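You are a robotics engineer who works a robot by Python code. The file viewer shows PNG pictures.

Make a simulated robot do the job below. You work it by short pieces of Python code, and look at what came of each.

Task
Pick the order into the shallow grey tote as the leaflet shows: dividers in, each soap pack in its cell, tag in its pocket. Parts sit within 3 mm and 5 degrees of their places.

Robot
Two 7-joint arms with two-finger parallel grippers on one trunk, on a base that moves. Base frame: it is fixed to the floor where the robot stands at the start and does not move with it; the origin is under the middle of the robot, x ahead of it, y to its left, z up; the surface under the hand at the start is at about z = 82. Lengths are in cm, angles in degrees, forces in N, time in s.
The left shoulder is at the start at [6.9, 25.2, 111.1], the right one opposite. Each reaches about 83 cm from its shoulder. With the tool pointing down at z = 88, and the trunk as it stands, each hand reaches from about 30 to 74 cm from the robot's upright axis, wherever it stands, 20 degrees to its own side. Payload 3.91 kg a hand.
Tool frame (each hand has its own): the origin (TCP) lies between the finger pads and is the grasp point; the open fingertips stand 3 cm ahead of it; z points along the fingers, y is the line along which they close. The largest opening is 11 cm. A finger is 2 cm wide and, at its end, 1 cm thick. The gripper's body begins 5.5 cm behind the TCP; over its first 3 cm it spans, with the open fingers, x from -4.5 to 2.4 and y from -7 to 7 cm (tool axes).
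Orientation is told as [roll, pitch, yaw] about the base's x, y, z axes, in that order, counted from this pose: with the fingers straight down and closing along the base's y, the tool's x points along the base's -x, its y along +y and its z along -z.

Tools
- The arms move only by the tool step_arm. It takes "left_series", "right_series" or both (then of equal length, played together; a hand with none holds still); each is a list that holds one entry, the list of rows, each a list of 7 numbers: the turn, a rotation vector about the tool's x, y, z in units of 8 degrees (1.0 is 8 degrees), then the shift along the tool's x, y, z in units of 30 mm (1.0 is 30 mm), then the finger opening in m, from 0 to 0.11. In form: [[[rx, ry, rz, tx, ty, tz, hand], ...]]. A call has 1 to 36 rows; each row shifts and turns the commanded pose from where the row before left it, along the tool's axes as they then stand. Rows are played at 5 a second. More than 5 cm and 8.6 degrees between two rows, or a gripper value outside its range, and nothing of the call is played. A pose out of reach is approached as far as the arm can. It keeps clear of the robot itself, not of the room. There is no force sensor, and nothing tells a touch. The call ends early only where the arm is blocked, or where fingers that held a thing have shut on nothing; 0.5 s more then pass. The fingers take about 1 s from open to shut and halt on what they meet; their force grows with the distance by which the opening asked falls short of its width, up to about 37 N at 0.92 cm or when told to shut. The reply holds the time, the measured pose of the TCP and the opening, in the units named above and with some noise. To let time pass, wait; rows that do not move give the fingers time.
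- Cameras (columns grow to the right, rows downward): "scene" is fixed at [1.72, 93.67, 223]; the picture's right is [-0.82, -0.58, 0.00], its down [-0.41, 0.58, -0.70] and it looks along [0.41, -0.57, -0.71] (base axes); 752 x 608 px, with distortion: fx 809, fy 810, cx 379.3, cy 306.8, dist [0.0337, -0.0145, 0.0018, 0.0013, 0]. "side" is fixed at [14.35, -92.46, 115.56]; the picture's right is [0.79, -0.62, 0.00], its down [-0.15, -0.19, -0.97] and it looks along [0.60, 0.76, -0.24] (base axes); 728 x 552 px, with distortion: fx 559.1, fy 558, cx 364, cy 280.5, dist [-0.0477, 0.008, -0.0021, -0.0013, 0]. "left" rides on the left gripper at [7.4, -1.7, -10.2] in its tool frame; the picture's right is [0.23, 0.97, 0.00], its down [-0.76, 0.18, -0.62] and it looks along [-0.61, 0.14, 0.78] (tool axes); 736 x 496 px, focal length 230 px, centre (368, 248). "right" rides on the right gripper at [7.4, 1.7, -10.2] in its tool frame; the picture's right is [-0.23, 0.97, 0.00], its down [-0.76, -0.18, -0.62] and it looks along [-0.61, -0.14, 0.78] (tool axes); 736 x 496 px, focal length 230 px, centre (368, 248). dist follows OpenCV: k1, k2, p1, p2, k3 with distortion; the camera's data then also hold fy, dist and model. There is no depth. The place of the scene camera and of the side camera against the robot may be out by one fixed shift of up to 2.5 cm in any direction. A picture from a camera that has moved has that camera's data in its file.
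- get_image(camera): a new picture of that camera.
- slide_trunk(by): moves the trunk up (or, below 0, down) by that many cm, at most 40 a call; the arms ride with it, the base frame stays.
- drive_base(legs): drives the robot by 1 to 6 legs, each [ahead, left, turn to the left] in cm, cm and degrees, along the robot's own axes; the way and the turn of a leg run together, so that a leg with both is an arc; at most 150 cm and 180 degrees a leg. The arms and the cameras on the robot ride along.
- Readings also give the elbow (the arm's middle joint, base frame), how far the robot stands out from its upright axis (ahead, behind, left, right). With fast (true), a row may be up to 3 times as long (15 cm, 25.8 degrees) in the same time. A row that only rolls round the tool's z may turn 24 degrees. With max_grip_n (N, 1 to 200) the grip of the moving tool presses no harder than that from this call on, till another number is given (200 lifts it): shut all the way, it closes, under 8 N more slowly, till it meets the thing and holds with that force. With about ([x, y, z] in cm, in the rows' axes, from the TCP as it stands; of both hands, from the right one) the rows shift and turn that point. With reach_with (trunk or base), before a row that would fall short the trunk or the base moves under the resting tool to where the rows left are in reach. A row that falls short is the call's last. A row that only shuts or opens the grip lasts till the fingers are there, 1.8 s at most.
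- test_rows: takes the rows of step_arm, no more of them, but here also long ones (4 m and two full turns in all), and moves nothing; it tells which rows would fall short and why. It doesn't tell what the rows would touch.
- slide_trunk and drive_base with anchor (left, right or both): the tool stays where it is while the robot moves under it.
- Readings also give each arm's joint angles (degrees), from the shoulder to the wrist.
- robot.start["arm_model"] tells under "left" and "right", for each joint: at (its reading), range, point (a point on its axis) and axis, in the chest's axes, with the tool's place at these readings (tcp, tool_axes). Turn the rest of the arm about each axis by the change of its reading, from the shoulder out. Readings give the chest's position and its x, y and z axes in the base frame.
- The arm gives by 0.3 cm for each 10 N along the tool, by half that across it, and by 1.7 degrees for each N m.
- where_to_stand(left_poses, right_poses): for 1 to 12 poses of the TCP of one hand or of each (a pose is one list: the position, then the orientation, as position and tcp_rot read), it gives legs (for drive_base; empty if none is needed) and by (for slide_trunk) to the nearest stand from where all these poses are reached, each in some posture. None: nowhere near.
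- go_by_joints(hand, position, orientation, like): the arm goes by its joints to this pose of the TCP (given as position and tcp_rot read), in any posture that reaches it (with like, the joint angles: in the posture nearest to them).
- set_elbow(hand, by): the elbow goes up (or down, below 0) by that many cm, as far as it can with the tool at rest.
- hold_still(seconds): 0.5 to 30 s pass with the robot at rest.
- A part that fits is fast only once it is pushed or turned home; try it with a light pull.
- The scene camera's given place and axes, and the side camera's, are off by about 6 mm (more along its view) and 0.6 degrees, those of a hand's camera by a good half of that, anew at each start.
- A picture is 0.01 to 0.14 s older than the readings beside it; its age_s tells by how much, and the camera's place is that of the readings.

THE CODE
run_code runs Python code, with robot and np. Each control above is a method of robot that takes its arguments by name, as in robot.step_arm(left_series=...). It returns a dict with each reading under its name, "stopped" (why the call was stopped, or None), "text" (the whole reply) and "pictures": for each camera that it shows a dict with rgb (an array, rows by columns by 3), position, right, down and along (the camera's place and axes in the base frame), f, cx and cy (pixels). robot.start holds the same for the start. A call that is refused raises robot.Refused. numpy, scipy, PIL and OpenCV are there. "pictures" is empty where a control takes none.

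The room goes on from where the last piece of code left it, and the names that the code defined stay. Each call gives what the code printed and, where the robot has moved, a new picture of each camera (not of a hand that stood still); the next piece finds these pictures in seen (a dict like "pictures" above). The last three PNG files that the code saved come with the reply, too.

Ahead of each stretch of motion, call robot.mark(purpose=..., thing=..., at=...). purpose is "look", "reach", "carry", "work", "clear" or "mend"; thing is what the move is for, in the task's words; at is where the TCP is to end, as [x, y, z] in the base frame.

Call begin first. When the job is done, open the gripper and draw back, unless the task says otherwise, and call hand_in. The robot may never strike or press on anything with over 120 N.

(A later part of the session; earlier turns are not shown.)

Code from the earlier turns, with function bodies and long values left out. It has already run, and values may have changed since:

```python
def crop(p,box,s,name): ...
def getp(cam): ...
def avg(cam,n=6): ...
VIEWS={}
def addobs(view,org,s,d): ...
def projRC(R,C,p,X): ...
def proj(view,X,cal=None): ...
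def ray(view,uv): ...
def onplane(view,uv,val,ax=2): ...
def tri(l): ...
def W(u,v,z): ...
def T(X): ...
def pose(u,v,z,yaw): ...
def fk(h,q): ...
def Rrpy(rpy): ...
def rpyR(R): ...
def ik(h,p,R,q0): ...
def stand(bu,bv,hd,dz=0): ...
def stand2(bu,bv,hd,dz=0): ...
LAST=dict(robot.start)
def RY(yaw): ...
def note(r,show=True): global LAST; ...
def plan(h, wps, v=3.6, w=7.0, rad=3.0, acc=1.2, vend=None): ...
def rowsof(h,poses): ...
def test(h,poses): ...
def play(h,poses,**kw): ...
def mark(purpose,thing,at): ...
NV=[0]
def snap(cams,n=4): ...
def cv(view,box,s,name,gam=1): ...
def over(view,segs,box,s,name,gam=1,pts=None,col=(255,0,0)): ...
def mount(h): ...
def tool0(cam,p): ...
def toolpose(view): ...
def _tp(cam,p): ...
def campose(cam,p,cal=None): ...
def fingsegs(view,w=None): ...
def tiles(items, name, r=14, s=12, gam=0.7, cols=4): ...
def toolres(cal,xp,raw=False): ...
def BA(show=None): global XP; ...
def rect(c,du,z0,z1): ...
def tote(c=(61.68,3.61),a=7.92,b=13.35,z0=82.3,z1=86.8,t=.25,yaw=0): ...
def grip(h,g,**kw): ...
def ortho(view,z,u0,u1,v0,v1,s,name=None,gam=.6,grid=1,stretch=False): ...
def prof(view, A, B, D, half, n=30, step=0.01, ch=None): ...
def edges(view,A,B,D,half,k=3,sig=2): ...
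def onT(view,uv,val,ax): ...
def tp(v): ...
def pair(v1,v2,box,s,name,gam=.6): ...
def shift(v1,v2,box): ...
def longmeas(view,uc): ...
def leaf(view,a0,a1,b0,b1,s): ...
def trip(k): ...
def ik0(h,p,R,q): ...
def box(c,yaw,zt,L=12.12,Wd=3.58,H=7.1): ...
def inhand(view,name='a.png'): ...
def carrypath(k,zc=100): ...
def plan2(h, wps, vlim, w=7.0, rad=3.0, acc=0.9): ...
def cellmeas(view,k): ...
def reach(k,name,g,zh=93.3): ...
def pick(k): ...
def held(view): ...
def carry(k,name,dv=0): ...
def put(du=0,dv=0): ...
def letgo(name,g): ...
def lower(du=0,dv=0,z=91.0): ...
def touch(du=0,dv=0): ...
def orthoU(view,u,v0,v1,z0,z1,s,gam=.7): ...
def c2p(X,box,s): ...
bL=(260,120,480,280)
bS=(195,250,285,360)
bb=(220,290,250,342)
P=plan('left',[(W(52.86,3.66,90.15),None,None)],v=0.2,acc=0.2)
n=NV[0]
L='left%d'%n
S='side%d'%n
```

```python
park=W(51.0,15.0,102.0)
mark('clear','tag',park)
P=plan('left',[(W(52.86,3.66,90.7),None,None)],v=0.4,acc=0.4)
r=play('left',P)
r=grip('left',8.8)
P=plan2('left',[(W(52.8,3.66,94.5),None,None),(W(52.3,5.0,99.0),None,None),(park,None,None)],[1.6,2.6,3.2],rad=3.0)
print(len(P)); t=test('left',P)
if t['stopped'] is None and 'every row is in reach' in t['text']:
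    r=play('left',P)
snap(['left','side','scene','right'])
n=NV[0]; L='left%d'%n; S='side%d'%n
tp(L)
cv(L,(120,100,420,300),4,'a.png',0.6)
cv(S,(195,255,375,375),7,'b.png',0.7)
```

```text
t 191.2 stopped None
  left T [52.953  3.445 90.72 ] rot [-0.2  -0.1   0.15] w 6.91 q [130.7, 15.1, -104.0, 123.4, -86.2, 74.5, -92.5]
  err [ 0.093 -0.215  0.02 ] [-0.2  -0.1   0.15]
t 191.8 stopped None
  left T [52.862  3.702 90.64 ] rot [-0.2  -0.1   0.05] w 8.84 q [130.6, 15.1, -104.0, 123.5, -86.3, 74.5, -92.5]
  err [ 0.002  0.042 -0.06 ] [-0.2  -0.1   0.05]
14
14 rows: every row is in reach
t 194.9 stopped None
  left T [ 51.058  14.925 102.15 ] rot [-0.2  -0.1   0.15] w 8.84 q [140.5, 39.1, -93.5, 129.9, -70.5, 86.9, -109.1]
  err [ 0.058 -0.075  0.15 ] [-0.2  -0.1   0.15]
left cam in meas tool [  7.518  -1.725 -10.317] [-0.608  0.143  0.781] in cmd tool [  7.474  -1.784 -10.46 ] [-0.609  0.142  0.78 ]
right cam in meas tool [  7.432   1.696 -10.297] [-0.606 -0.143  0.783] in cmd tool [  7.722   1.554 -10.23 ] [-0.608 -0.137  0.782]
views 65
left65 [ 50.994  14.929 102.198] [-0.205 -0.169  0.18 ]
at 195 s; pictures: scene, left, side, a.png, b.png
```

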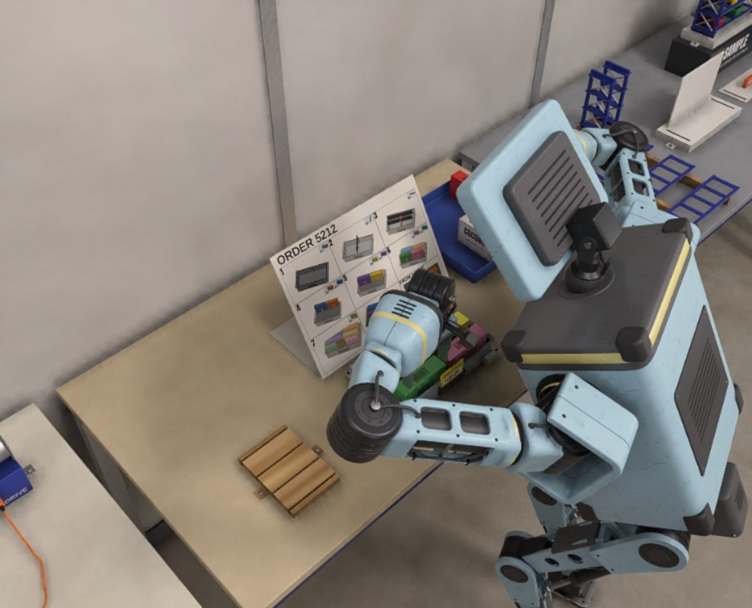

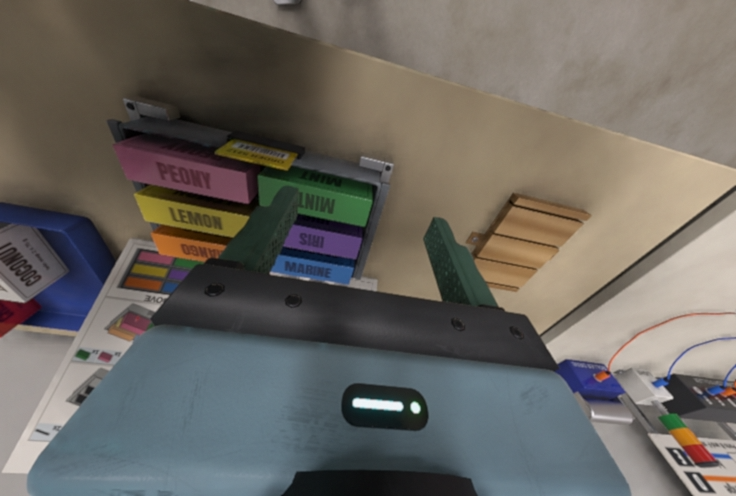

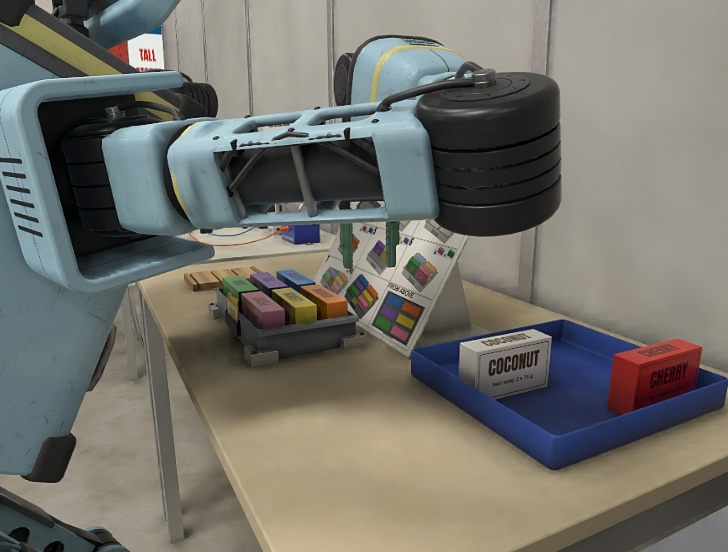

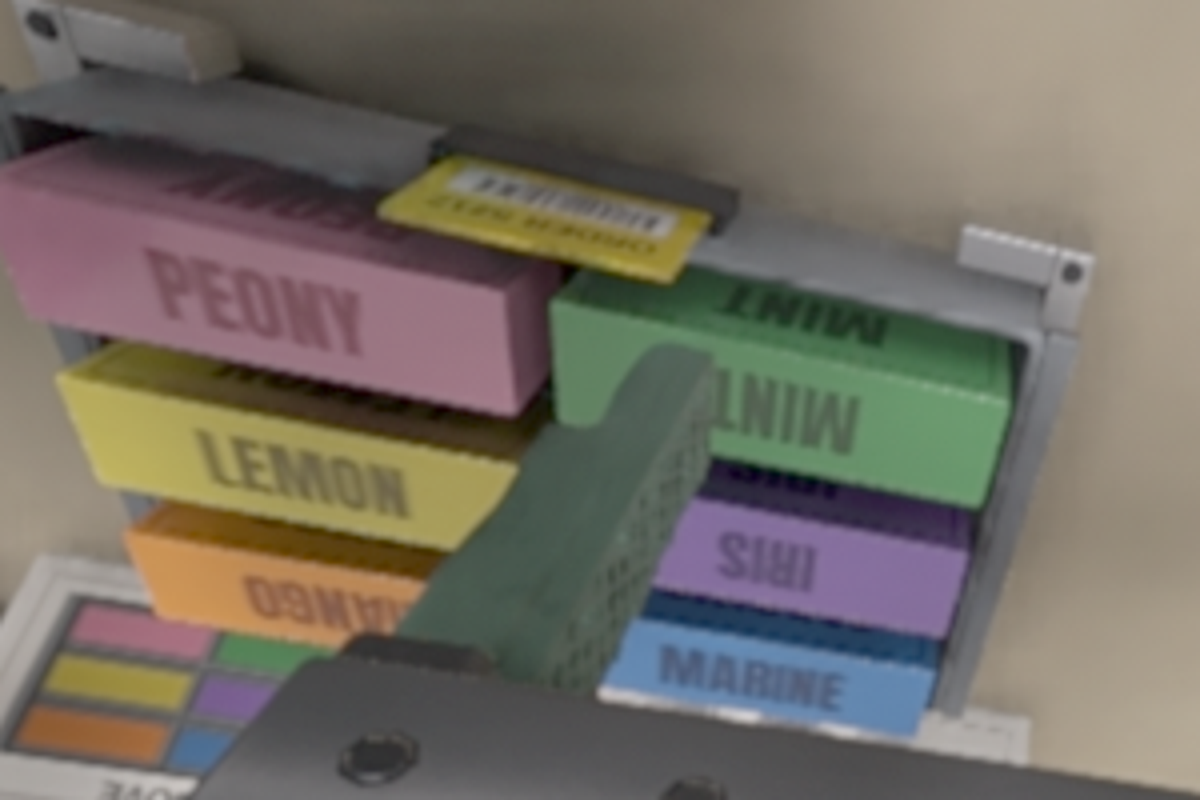

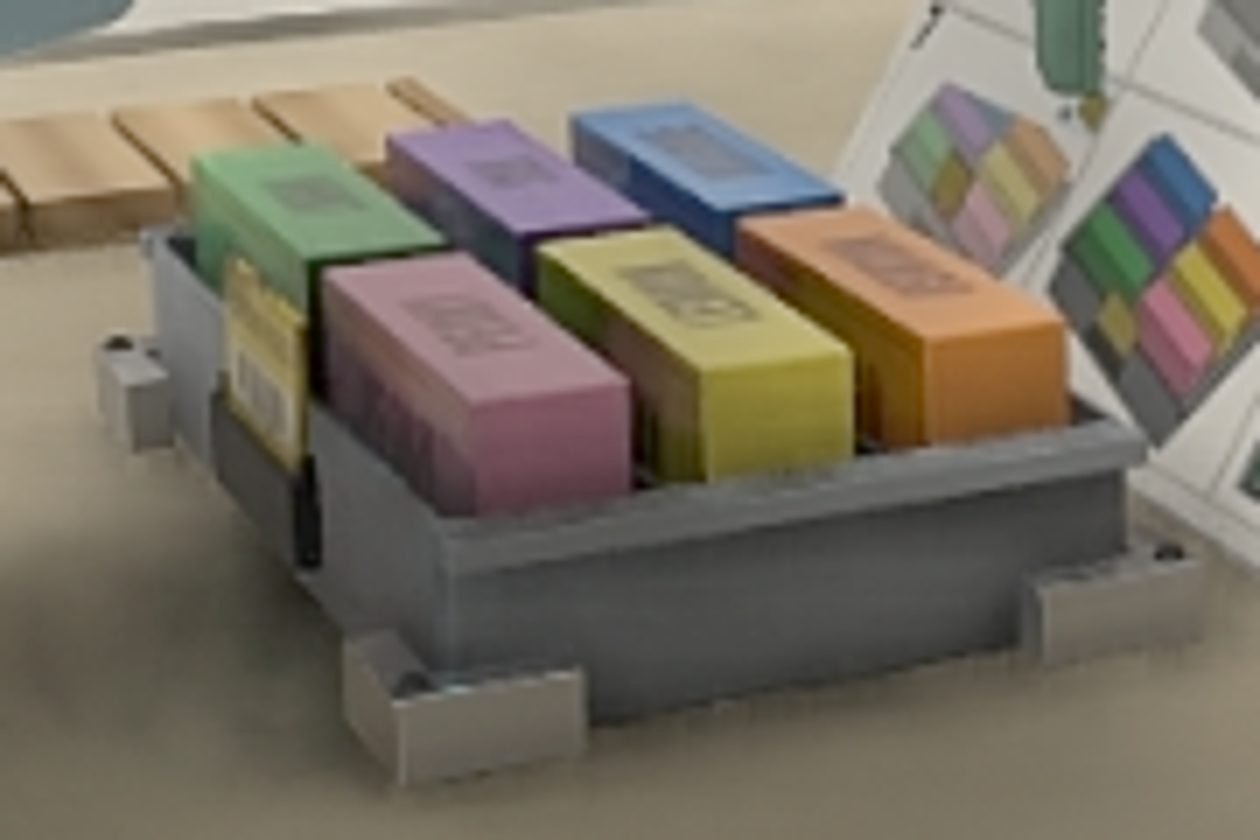

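```python
b1=(120,100,420,300); b2=(195,255,375,375)
tR=T(tri([(L,c2p((379,214),b1,4)),(S,c2p((300,318),b2,7))]))
tL=T(tri([(L,c2p((672,281),b1,4)),(S,c2p((232,259),b2,7))]))
print('tag top',np.round(tR,2),np.round(tL,2),'centre v',(tR[1]+tL[1])/2)
pR=T(tri([(L,c2p((432,163),b1,4)),(S,c2p((398,628),bS,9))]))
pL=T(tri([(L,c2p((719,235),b1,4)),(S,c2p((298,522),bS,9))]))
print('posts',np.round(pR,2),np.round(pL,2),(pR[1]+pL[1])/2)
for nm,bx in dict(peony=(250,290,287,328),lemon=(280,286,320,322),mango=(305,283,350,318),mint=(220,272,258,290),iris=(248,270,285,288),marine=(275,267,316,286),tote=(255,320,360,362),coconut=(455,325,555,400),cherry=(605,335,705,415)).items():
    print(nm,shift('side60',S,bx))
cv('scene60',(270,170,460,385),6,'a.png',0.9)
cv('scene65',(385,310,510,430),9,'b.png',0.7)
print(LAST['text'])
```

```text
tag top [53.3   0.12 89.4 ] [53.39  7.08 89.16] centre v 3.5969282799820084
posts [53.14 -0.15 86.09] [53.21  7.52 86.09] 3.686907729796853
peony (array([0.043, 0.01 ]), 1.0)
lemon (array([-0.009,  0.011]), 1.0)
mango (array([-0.013,  0.017]), 1.0)
mint (array([0.143, 0.01 ]), 0.92)
iris (array([ 0.144, -0.006]), 0.98)
marine (array([-0.118, -0.114]), 0.99)
tote (array([0.012, 0.051]), 0.99)
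coconut (array([ 0.019, -0.007]), 1.0)
cherry (array([-0.004,  0.004]), 1.0)
Traceback (most recent call last):
  File "code79", line 10, in <module>
    cv('scene60',(270,170,460,385),6,'a.png',0.9)
    ~~^^^^^^^^^^^^^^^^^^^^^^^^^^^^^^^^^^^^^^^^^^^
  File "code11", line 3, in cv
    a=VIEWS[view][1]['rgb']
      ~~~~~^^^^^^
KeyError: 'scene60'
at 195 s; pictures: none, as the robot has not moved
```

```python
for nm,X in dict(tR=(379,214),tL=(672,281),pR=(432,163),pL=(719,235)).items():
    print(nm,np.round(onT(L,c2p(X,b1,4),53.3,0),2))
sc=[k for k in VIEWS if k.startswith('scene')]; print(sc[-6:])
cv([k for k in sc if k not in('scene61','scene65')][-1],(270,170,460,385),6,'a.png',0.9)
cv('scene65',(385,310,510,430),9,'b.png',0.7)
print(LAST['text'])
```

```text
tR [53.3   0.18 89.55]
tL [53.3   7.17 89.6 ]
pR [53.3  -0.44 85.47]
pL [53.3   7.47 85.81]
['scene40', 'scene49', 'scene55', 'scene58', 'scene61', 'scene65']
time_s: 194.9
left_position: [52.98, 4.77, 102.15]
left_tcp_rot: [-0.2, -0.1, -11.0]
left_width: 8.84
left_joint angles: [140.5, 39.1, -93.5, 129.9, -70.5, 86.9, -109.1]
left_elbow: [45.71, 34.74, 121.66]
right_position: [57.69, -38.15, 101.94]
right_tcp_rot: [0.2, -0.1, 59.1]
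right_width: 4.31
right_joint angles: [126.0, 72.8, -77.0, 136.1, 106.3, -102.0, 14.3]
right_elbow: [46.37, -66.06, 113.79]
left joints allow a turn about the tool's z of: [60.0, -290.0]
trunk travel left (down, up): [-37.9, 13.5]
robot x, y, heading: [19.64, -13.04, 8.1]
stands out: [41.5, 29.8, 50.3, 62.9]
chest position: [24.58, -12.38, 112.54]
chest axes: [[0.8693, 0.1219, -0.4791], [-0.1389, 0.9903, 0.0], [0.4744, 0.0665, 0.8778]]
at 195 s; pictures: a.png, b.png
```

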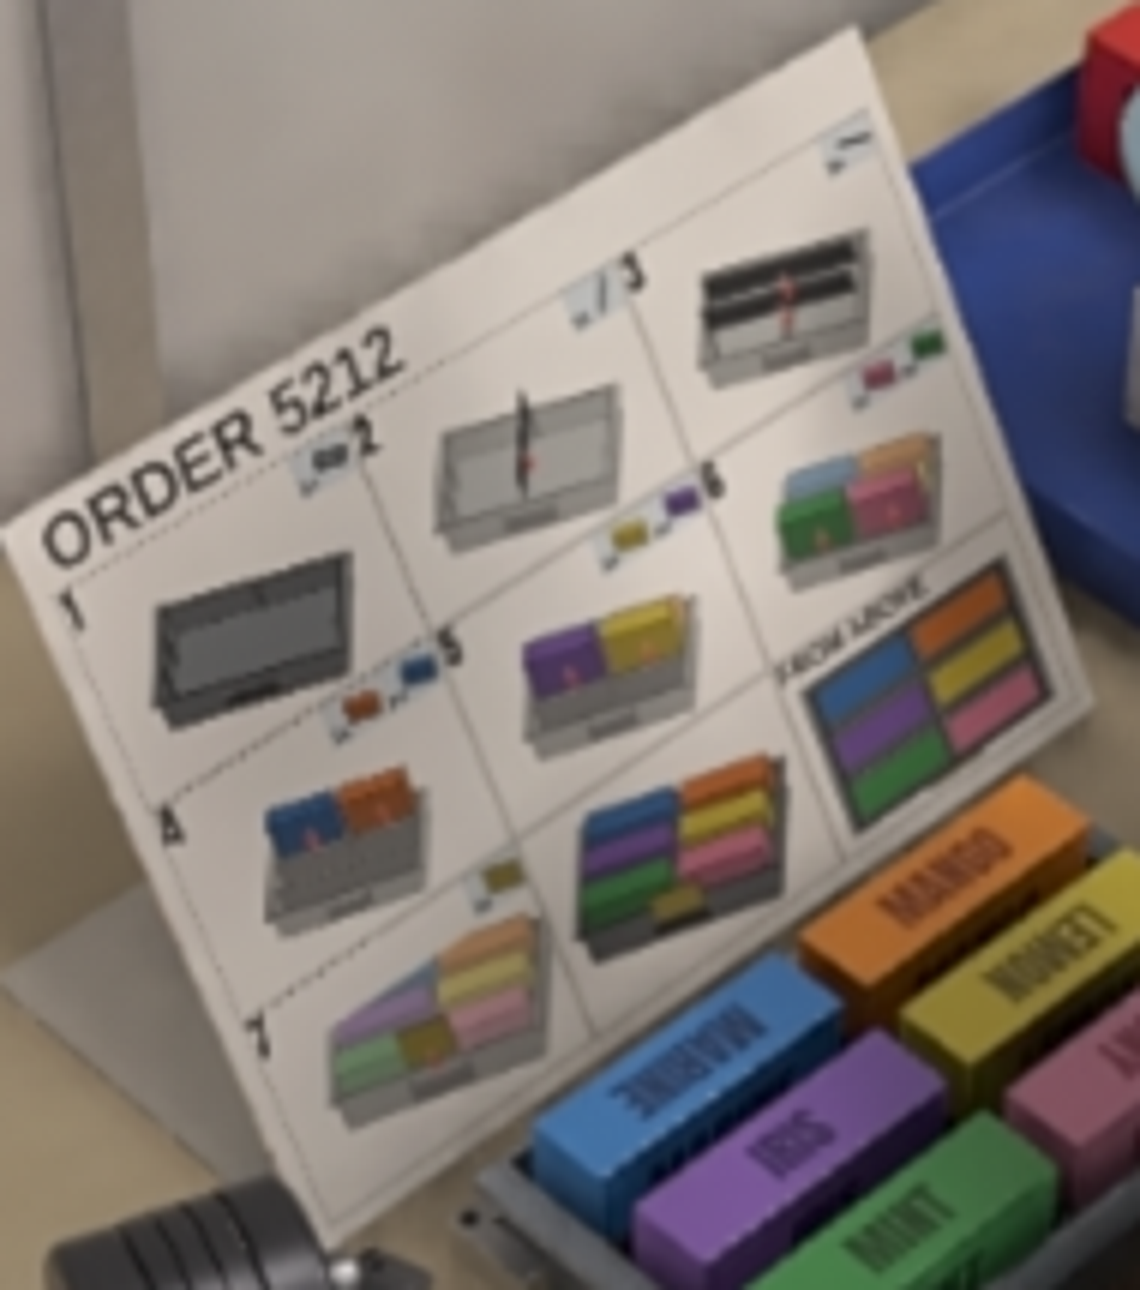

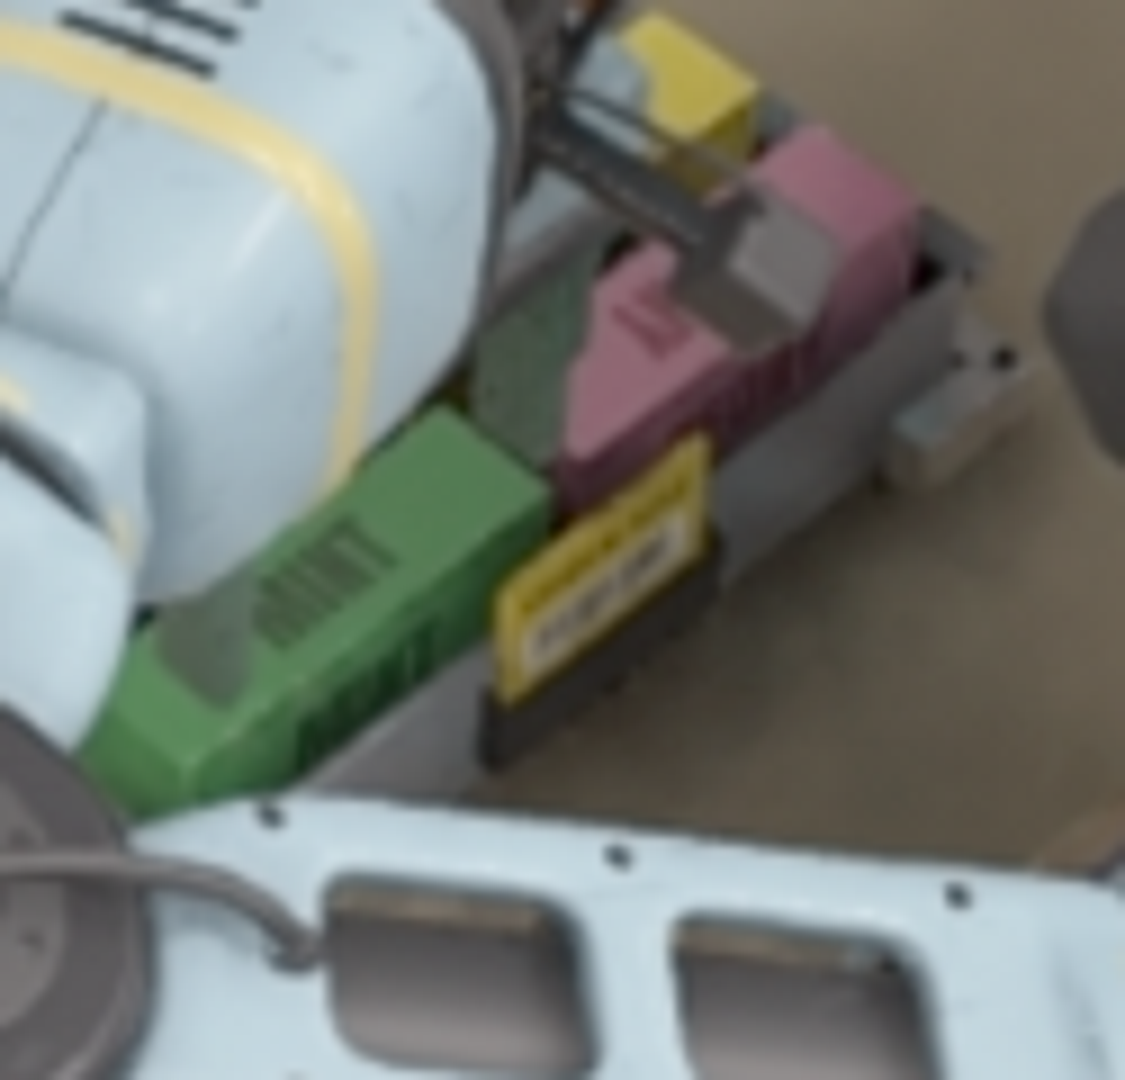

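Request:
hand_in()

```text
Handed in.
```

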